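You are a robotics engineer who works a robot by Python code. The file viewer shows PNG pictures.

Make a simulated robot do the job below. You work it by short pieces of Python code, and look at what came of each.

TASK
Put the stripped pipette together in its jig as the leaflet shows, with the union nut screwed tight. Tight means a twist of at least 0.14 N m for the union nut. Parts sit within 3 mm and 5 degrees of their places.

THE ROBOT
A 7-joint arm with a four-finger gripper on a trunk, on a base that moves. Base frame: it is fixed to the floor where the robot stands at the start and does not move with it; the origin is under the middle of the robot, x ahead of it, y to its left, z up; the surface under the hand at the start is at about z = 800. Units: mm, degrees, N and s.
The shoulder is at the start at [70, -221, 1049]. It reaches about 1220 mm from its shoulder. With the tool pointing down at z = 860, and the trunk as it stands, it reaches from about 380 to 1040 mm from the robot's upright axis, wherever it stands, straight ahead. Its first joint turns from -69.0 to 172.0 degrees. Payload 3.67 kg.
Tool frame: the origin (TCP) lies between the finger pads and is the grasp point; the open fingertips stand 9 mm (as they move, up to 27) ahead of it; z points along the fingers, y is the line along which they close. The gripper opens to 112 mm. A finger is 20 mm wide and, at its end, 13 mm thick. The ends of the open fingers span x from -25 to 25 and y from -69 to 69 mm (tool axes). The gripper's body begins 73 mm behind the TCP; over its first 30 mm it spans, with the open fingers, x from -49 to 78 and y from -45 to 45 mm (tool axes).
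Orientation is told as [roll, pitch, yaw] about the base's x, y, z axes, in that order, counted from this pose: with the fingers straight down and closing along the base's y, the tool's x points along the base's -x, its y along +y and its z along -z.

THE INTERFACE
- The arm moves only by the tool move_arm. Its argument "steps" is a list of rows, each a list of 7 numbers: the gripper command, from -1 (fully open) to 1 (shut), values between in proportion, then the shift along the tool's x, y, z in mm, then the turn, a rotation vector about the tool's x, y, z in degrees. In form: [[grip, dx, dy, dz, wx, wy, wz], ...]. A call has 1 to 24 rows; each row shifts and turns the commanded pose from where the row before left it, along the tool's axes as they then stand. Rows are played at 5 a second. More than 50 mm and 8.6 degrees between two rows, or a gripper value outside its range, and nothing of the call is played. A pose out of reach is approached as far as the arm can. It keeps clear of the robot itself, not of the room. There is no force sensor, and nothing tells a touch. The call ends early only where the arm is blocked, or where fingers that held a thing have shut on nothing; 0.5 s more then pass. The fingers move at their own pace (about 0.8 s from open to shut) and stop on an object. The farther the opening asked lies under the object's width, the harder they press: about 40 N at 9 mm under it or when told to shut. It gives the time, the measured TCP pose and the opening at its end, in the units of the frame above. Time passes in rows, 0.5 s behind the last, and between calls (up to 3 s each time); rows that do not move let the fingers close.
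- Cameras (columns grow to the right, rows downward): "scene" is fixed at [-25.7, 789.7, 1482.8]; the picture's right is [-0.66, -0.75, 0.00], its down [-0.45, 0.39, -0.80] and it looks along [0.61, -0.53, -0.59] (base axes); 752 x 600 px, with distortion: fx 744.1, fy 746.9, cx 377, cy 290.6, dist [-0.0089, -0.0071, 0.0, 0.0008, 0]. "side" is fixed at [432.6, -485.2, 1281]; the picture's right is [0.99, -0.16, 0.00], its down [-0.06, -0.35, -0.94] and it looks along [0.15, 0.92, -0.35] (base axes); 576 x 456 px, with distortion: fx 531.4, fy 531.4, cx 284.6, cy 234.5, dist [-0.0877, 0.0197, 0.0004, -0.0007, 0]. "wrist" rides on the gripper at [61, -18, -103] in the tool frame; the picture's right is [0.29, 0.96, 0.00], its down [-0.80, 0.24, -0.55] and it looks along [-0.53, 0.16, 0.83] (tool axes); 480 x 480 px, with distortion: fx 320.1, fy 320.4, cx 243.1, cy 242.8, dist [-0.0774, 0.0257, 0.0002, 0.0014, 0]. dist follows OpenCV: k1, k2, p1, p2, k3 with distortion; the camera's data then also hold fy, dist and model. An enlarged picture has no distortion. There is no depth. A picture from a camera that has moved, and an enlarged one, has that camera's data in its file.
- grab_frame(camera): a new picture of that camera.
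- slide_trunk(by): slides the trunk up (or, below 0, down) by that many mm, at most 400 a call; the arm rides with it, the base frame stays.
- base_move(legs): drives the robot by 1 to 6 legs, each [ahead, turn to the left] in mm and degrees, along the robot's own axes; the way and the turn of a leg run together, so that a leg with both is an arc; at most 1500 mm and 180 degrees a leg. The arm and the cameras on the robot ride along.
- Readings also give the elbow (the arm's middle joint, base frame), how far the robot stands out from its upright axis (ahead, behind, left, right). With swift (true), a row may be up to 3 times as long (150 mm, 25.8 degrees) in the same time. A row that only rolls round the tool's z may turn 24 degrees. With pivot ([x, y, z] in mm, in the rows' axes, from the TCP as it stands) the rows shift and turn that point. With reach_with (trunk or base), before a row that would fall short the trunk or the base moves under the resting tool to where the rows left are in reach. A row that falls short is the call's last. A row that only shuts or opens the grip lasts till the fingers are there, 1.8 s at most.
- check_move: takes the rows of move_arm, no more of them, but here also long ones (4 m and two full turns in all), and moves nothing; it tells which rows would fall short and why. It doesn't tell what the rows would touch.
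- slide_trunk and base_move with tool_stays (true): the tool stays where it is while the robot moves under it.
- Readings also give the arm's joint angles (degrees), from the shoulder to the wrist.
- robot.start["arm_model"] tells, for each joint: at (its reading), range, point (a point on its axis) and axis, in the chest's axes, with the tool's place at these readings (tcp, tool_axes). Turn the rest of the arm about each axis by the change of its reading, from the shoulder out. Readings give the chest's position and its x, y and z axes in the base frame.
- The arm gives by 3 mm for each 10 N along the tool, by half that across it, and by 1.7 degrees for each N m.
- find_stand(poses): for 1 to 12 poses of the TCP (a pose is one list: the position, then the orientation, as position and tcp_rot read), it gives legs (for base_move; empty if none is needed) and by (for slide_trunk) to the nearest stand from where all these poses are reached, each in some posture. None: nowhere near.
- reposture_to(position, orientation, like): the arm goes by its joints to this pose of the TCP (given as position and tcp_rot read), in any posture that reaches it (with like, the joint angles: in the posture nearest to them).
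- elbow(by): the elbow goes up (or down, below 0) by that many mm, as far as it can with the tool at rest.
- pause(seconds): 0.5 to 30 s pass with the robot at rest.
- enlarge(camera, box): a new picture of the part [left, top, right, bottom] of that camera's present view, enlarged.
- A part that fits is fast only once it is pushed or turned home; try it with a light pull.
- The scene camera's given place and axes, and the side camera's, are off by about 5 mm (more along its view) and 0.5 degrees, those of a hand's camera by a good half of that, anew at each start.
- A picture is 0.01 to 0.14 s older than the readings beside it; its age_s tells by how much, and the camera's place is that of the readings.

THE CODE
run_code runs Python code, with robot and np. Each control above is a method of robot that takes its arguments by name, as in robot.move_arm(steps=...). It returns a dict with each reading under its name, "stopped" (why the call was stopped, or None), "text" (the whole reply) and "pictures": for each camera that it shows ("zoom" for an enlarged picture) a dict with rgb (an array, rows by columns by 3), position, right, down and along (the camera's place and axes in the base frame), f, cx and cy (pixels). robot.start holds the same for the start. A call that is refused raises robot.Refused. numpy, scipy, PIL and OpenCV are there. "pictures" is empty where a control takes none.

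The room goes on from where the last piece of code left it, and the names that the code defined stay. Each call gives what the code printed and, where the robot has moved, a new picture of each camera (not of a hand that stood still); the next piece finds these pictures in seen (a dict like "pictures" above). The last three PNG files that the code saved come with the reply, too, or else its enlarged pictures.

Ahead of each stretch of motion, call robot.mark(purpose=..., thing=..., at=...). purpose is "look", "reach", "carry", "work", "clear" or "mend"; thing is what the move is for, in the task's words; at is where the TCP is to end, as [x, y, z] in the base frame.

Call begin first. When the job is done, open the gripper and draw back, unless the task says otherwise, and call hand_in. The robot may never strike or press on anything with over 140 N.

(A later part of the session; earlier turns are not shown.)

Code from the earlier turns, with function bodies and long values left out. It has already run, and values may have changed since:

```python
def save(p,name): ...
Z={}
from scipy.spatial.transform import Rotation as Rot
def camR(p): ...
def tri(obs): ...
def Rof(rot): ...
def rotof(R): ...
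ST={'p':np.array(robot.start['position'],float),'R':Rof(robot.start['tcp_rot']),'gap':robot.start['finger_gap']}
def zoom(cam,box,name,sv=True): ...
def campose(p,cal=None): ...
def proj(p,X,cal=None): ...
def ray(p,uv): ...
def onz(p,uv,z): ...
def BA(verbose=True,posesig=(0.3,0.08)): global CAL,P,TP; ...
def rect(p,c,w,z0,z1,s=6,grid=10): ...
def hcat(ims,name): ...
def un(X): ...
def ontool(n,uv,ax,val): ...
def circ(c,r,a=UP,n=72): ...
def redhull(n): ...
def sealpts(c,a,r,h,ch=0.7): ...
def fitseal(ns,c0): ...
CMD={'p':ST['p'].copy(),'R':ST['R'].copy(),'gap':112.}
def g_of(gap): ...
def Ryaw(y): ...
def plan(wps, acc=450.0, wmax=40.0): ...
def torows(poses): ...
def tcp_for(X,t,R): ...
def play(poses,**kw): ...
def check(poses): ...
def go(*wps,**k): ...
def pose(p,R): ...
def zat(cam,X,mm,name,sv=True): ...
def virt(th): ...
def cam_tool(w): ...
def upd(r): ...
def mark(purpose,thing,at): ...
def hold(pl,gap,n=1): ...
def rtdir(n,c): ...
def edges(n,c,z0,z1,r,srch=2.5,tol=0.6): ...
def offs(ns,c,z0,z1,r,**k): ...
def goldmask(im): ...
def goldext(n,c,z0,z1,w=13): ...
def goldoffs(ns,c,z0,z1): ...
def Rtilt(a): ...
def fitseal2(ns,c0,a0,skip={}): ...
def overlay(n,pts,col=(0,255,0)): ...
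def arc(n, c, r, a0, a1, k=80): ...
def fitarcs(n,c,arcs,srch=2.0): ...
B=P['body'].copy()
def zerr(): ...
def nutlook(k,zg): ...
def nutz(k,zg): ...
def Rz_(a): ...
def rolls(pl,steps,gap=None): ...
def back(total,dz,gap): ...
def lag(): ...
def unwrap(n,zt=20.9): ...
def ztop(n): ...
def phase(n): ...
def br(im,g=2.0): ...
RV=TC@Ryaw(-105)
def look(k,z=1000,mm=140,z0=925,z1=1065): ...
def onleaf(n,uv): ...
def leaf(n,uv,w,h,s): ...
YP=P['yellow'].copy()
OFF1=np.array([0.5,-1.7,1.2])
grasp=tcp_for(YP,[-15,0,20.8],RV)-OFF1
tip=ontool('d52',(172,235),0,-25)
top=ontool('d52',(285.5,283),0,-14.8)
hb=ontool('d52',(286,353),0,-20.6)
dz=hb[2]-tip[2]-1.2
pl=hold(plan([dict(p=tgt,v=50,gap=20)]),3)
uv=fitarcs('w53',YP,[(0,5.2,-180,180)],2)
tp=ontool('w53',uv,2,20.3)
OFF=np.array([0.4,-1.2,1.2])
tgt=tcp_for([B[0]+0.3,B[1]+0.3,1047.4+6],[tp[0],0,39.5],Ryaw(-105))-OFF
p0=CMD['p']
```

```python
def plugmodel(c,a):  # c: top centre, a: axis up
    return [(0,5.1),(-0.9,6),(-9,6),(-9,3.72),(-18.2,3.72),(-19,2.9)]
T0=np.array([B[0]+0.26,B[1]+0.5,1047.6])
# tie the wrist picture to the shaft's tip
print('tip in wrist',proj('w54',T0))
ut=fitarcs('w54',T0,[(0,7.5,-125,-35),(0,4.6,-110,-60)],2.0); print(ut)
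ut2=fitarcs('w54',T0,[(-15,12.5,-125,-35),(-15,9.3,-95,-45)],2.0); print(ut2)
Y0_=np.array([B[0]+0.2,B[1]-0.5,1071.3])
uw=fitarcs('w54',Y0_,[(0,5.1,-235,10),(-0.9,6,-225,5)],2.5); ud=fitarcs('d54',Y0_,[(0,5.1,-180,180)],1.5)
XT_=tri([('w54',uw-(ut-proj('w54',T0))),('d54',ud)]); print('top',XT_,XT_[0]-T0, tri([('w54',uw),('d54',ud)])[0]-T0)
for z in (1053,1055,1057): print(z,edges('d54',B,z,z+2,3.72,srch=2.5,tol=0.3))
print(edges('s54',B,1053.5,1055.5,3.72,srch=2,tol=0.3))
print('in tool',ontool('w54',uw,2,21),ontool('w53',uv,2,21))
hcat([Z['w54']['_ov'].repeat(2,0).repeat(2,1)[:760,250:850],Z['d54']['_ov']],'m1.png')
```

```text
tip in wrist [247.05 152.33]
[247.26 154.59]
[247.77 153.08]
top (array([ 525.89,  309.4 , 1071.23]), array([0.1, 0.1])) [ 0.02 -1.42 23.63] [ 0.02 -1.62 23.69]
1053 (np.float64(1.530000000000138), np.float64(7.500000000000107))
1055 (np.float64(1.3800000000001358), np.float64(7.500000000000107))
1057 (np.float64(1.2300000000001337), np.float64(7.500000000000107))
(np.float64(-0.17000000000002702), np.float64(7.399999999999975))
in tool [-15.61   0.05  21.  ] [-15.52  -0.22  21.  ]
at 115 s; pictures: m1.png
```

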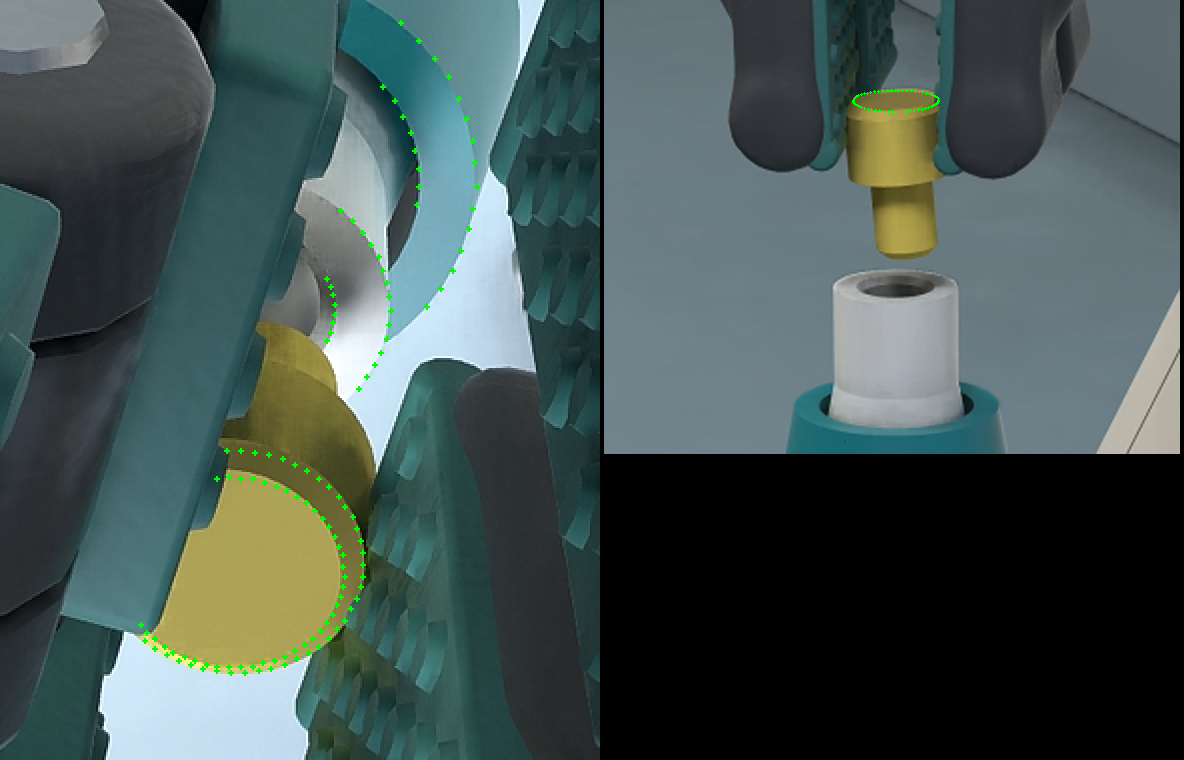

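```python
Q=Rot.from_rotvec(np.radians([0.5,4.1,0])).as_matrix()
lever=CMD['R']@np.array([-15.5,1.3,40]); piv=CMD['p']+lever
R2=Q@CMD['R']; p2=piv+[-1.3,1.5,-3.0]-Q@lever
go(dict(p=p2,R=R2,v=15))
zat('side',[B[0],B[1],1055],55,'d55',0); zat('scene',[B[0],B[1],1055],55,'s55',0); zat('wrist',[B[0],B[1],1062],45,'w55')
offs(['d55','s55'],B,1036,1043,7.5); offs(['d55','s55'],B,1050.5,1052.5,3.72,srch=2,tol=0.2); print(edges('d55',B,1054.5,1056.5,3.72,tol=0.2))
hcat([br(rect(n,B,20,1025,1085,12,5),1.3) for n in ['d55','s55']],'m1.png')
```

```text
2 rows; every row is in reach
t 116.2 cmd [ 530.98  327.54 1088.54] gap 12.5 | read-cmd [-0.88 -0.44  0.16] [-0.02  0.31 -0.3 ] | cam-cmd [-0.36 -0.68  1.29] [-0.01  0.27 -0.21] | j [129.3, 23.8, 72.3, 103.7, 128.8, 81.2, 23.0] stopped None
 z 1036 1043 [[0.2, 15.1], [-0.55, 15.1]] -> dxy [0.26 0.5 ]
 z 1050.5 1052.5 [[-0.17, 7.5], [-0.4, 7.45]] -> dxy [-0.1   0.61]
(np.float64(-0.16999999999988624), np.float64(7.500000000000107))
at 116 s; pictures: scene, wrist, side, w55.png, m1.png
```

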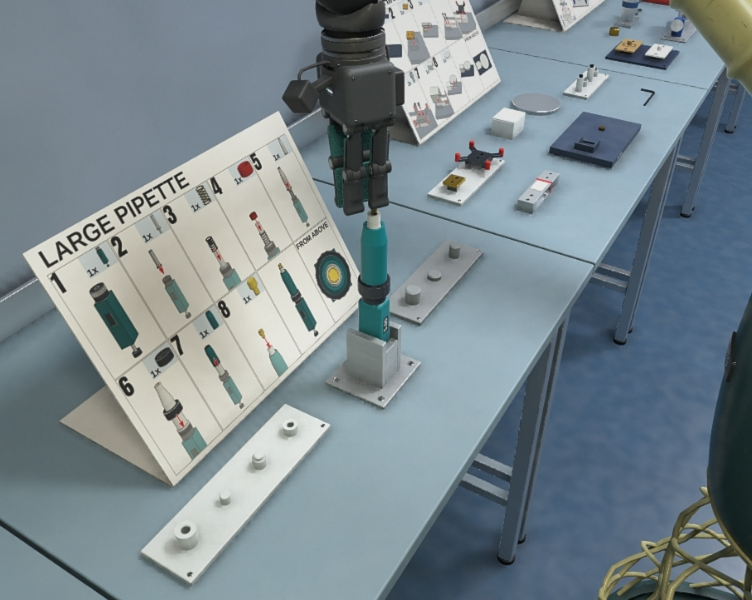

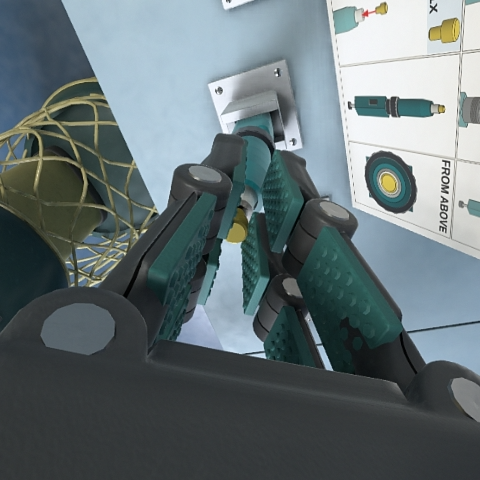

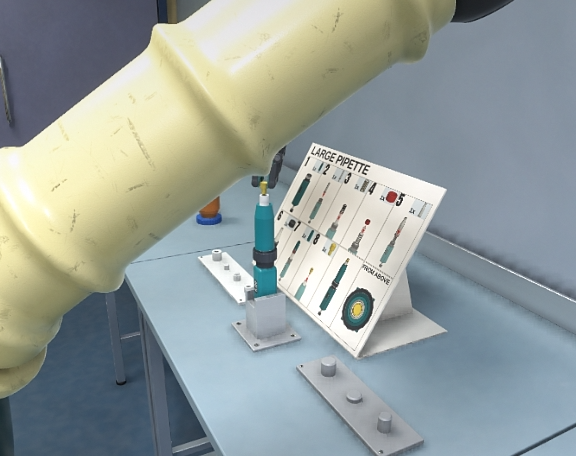

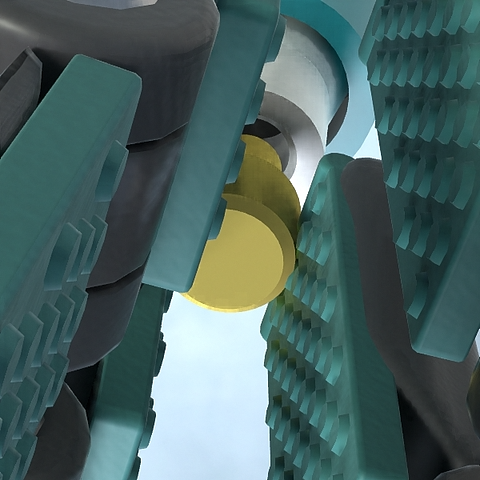

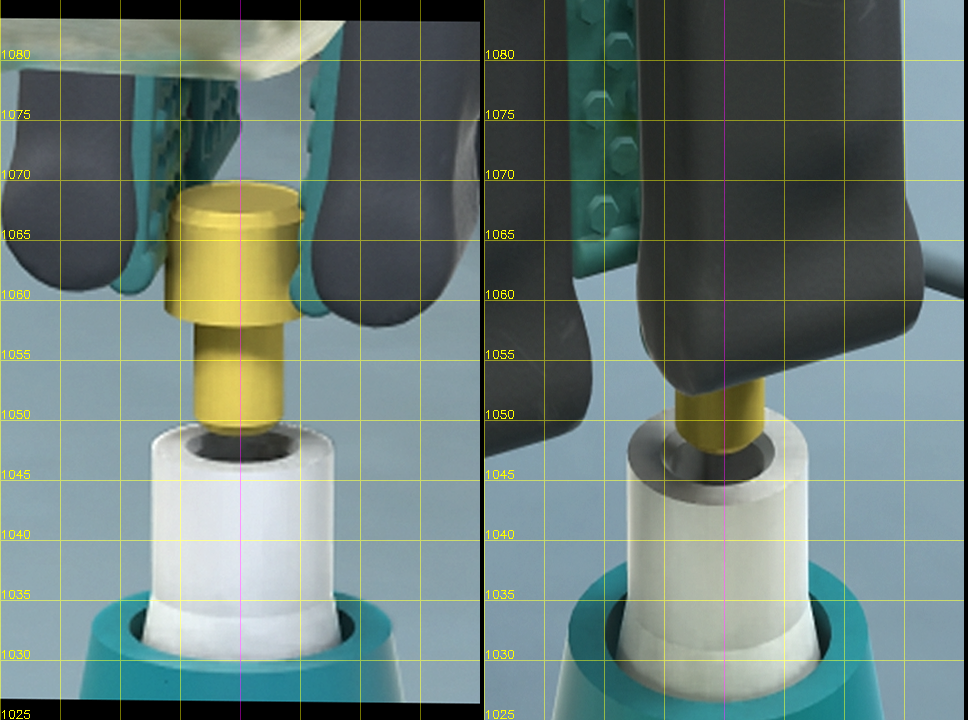

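```python
p0=CMD['p']+[0.25,-0.1,0]
mark('work','yellow plug',p0-[0,0,11])
go(dict(p=p0-[0,0,1.5],v=10),dict(p=p0-[0,0,15],v=14))
def plook(k):
    zat('side',[B[0],B[1],1050],55,'d%d'%k,0); zat('scene',[B[0],B[1],1045],55,'s%d'%k,0); zat('wrist',[B[0],B[1],1052],45,'w%d'%k)
    hcat([br(rect(n%k,B,20,1020,1075,12,5),1.3) for n in ['d%d','s%d']],'m1.png')
plook(56)
```

```text
6 rows; every row is in reach
t 117.6 cmd [ 531.23  327.44 1073.54] gap 12.5 | read-cmd [ 1.27 -1.34  3.56] [-0.05  0.21 -0.3 ] | cam-cmd [ 1.38 -1.22  3.33] [-0.05  0.3  -0.36] | j [128.7, 23.8, 71.8, 104.2, 128.1, 80.4, 23.2] stopped None
at 118 s; pictures: scene, wrist, side, w56.png, m1.png
```

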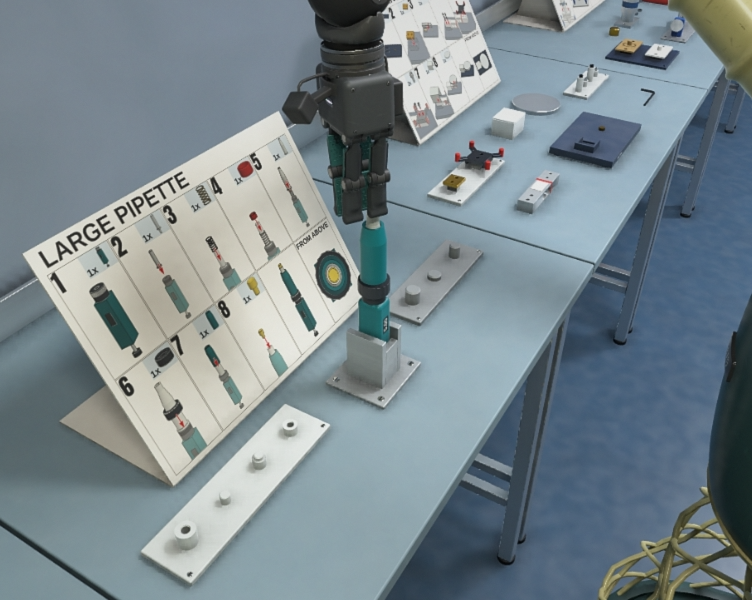

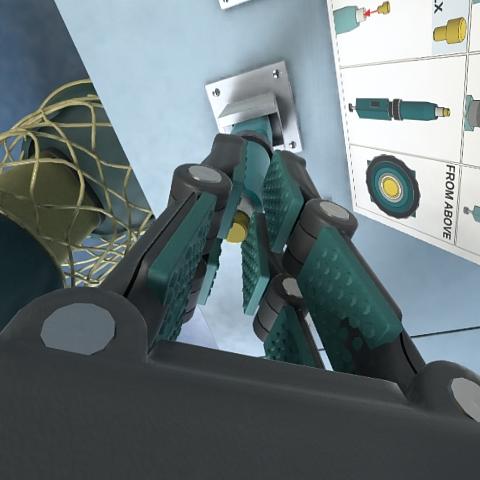

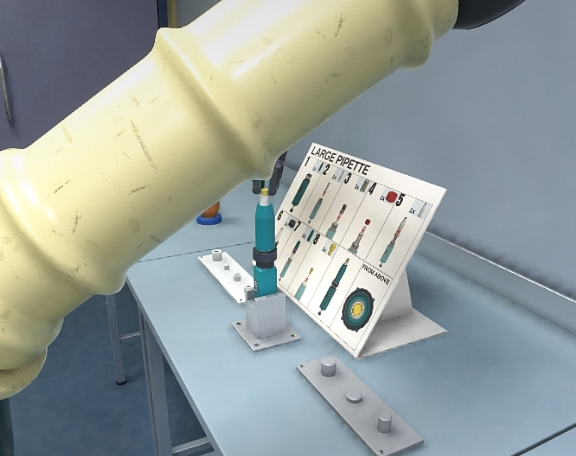

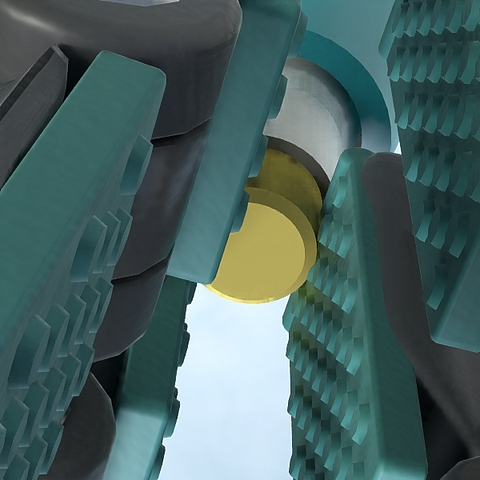

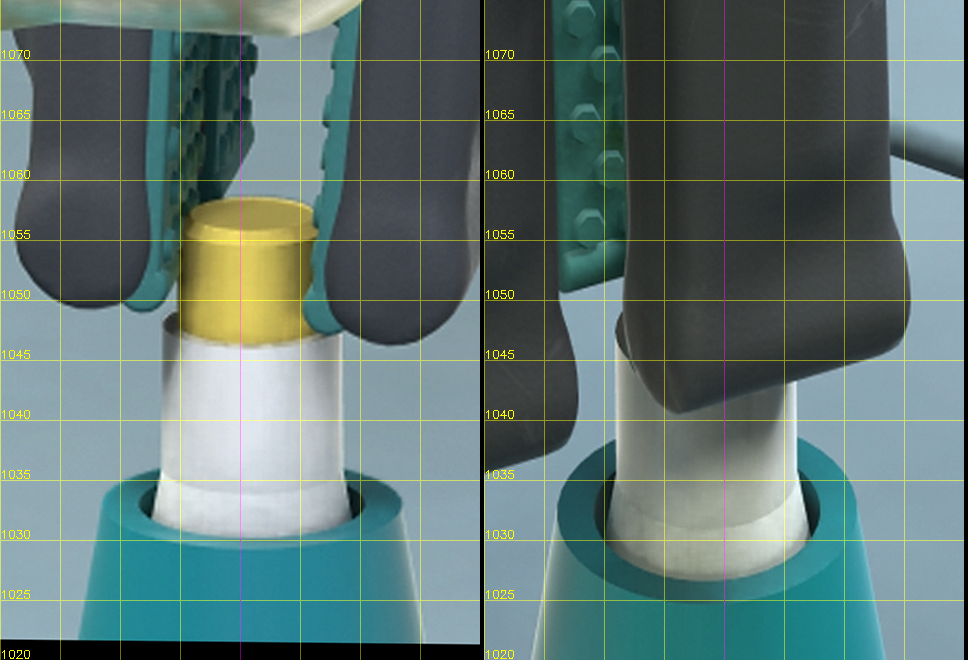

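```python
go(dict(p=CMD['p']+[-0.5,0,-3.5],v=10)); plook(57)
go(dict(p=CMD['p']+[0,0,9.7],v=16)); plook(58)
hcat([br(rect(n,B,18,1020,1075,9,5),1.3) for n in ['d57','d58','s57','s58']],'m1.png')
```

```text
2 rows; every row is in reach
t 118.3 cmd [ 530.73  327.44 1070.04] gap 12.5 | read-cmd [-0.23 -0.74  7.26] [-0.1   0.02 -0.4 ] | cam-cmd [-0.61 -1.43  7.66] [-0.1   0.03 -0.25] | j [128.8, 23.7, 71.7, 104.3, 128.0, 80.3, 23.3] stopped None
4 rows; every row is in reach
t 119.4 cmd [ 530.73  327.44 1079.74] gap 12.5 | read-cmd [0.67 0.06 0.96] [-0.07  0.11 -0.2 ] | cam-cmd [ 1.45 -0.91  2.74] [ 0.03  0.2  -0.18] | j [129.0, 23.8, 71.9, 104.1, 128.4, 80.6, 23.1] stopped None
at 119 s; pictures: scene, wrist, side, w57.png, w58.png, m1.png
```

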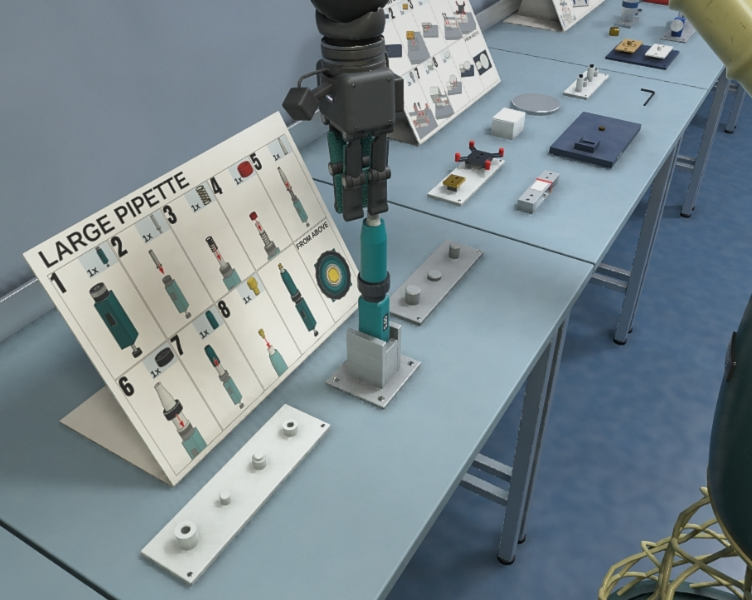

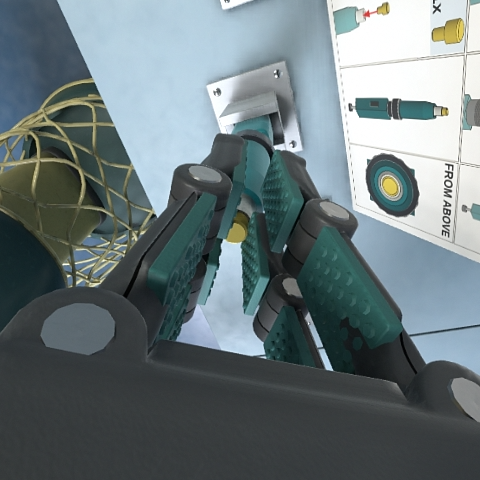

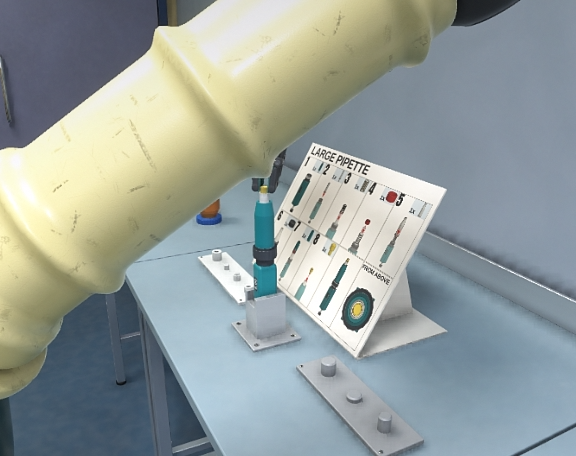

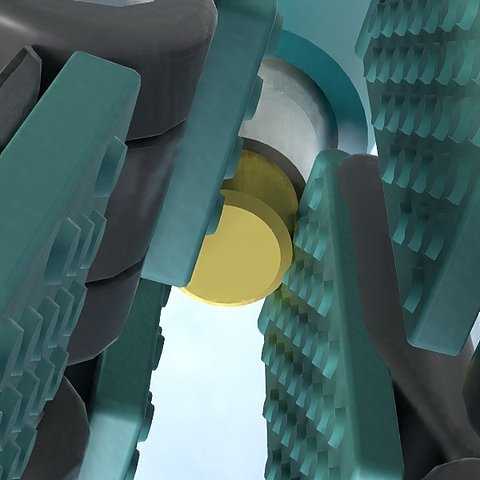

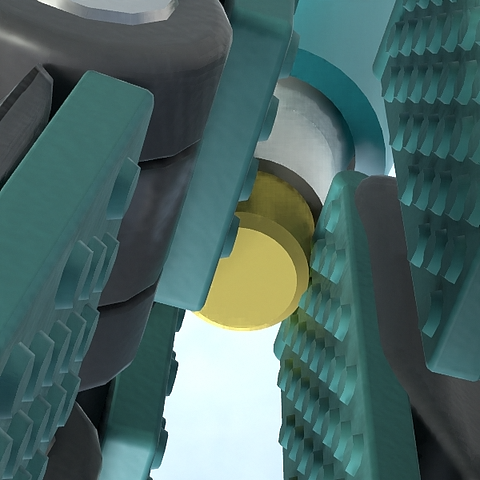

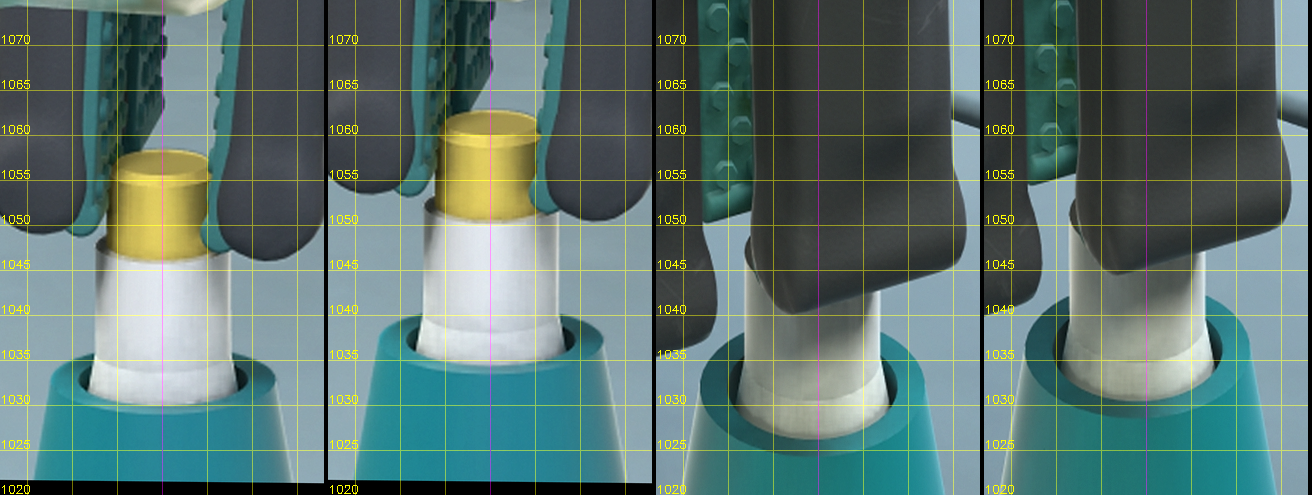

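```python
p0=CMD['p']+[-0.2,0,-5.5]
mark('work','yellow plug',p0)
go(dict(p=p0,v=15))
end=p0+[-90,10,110]
mark('clear','yellow plug',end)
play(hold([],36))
go(dict(p=p0+[0,0,55],v=150,blend=28,gap=60),dict(p=end,R=RV,gap=112))
zat('side',[B[0],B[1],985],190,'d60',0); zat('scene',[B[0],B[1],985],165,'s60',0); zat('scene',[B[0],B[1],930],290,'s61')
offs(['d60','s60'],B,924,930,15); offs(['d60','s60'],B,965,1000,15.75); offs(['d60','s60'],B,1038,1044,7.5); offs(['d60','s60'],B,1050,1055,6)
hcat([br(rect(n,B,30,905,1070,5.5,5),1.3) for n in ['d60','s60','s30']],'m1.png')
```

```text
3 rows; every row is in reach
t 120.2 cmd [ 530.53  327.44 1074.24] gap 12.5 | read-cmd [ 0.57 -1.24  2.46] [-0.07  0.11 -0.2 ] | cam-cmd [ 0.82 -1.02  4.  ] [-0.21  0.28 -0.27] | j [128.8, 23.8, 71.7, 104.3, 128.1, 80.3, 23.3] stopped None
t 120.8 cmd [ 530.53  327.44 1074.24] gap 36.5 | read-cmd [ 0.37 -1.14  2.56] [-0.07  0.11 -0.2 ] | cam-cmd [ 1.47 -1.13  2.03] [-0.05  0.33 -0.24] | j [128.8, 23.7, 71.7, 104.3, 128.1, 80.3, 23.3] stopped None
7 rows; every row is in reach
t 122.7 cmd [ 440.53  337.44 1184.24] gap 112.0 | read-cmd [ 1.17  0.36 -0.14] [-0.11 -0.09 -0.1 ] | cam-cmd [ 0.73 -1.    1.92] [-0.12  0.1  -0.19] | j [137.9, 19.1, 77.2, 103.5, 134.6, 85.6, 28.8] stopped None
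 z 924 930 [[0.0, 29.8], [-0.07, 29.75]] -> dxy [0.01 0.09]
 z 965 1000 [[-0.1, 31.7], [-0.4, 31.4]] -> dxy [-0.03  0.56]
 z 1038 1044 [[0.08, 15.15], [-0.55, 15.2]] -> dxy [0.15 0.6 ]
 z 1050 1055 [[0.1, 12.4], [-0.55, 12.4]] -> dxy [0.17 0.58]
at 123 s; pictures: scene, wrist, side, s61.png, m1.png
```

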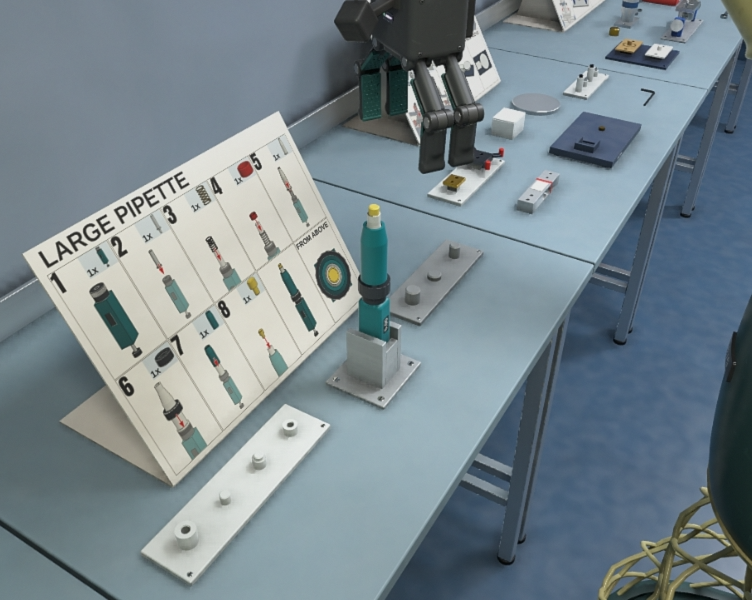

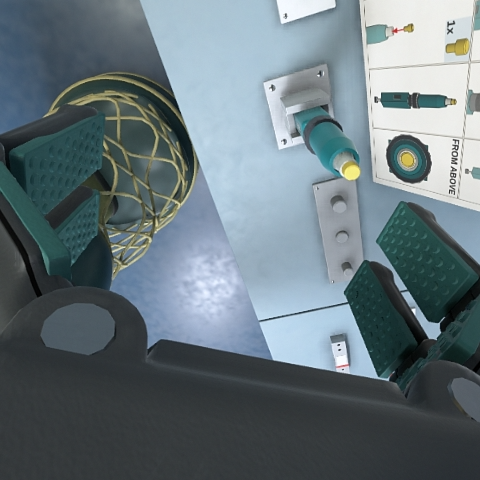

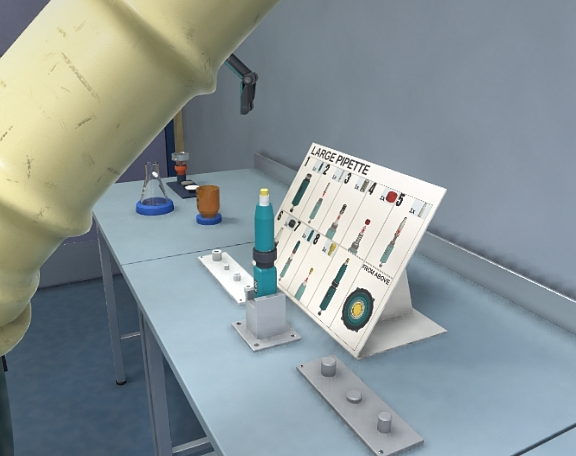

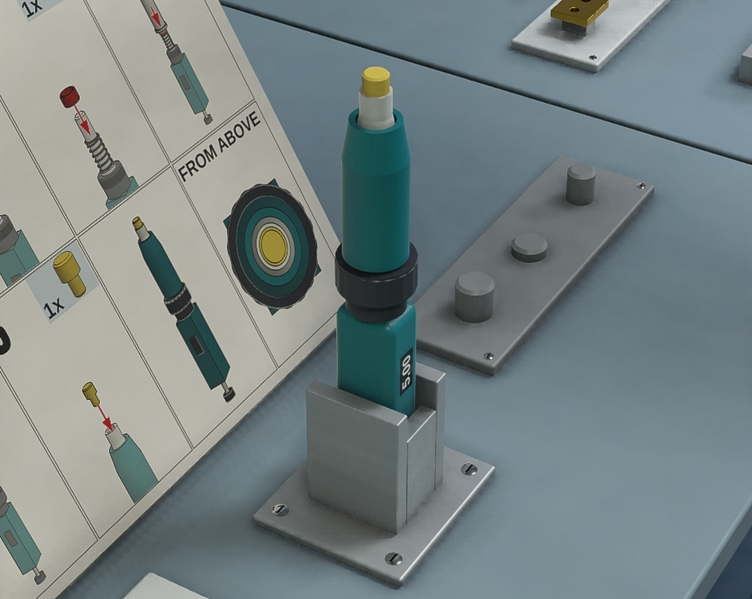

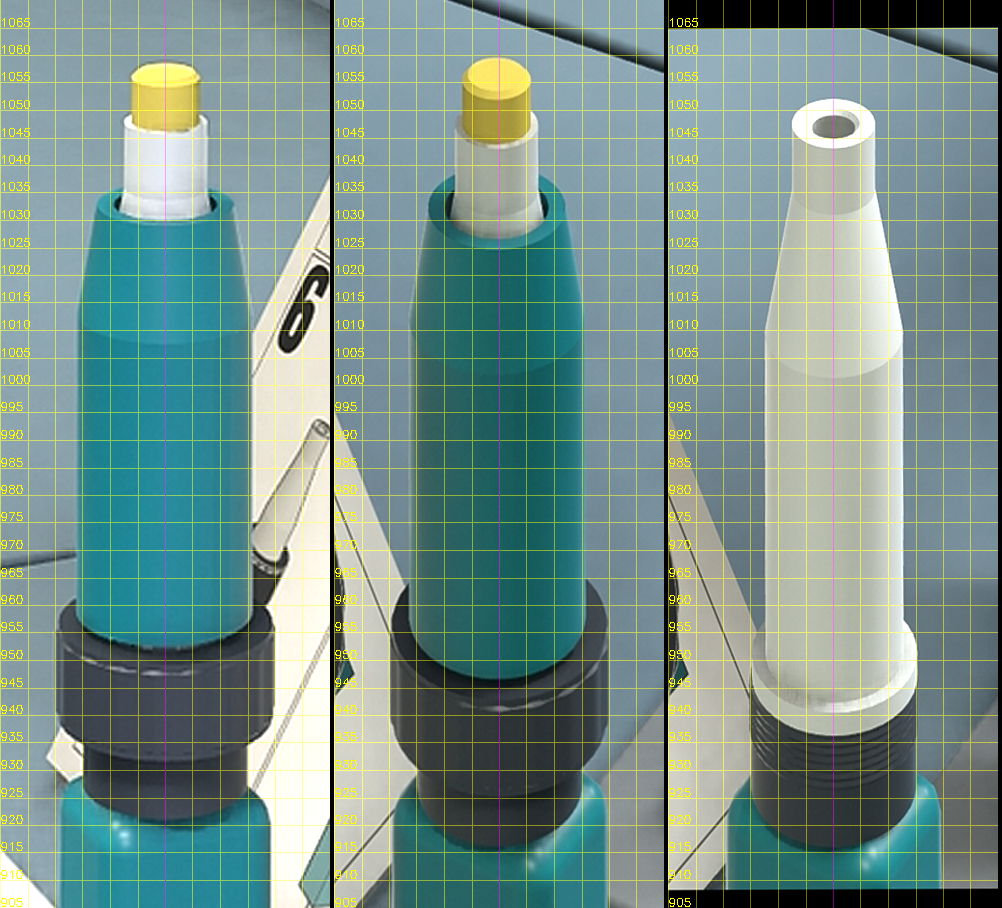

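Request:
hand_in()

```text
Handed in.
```

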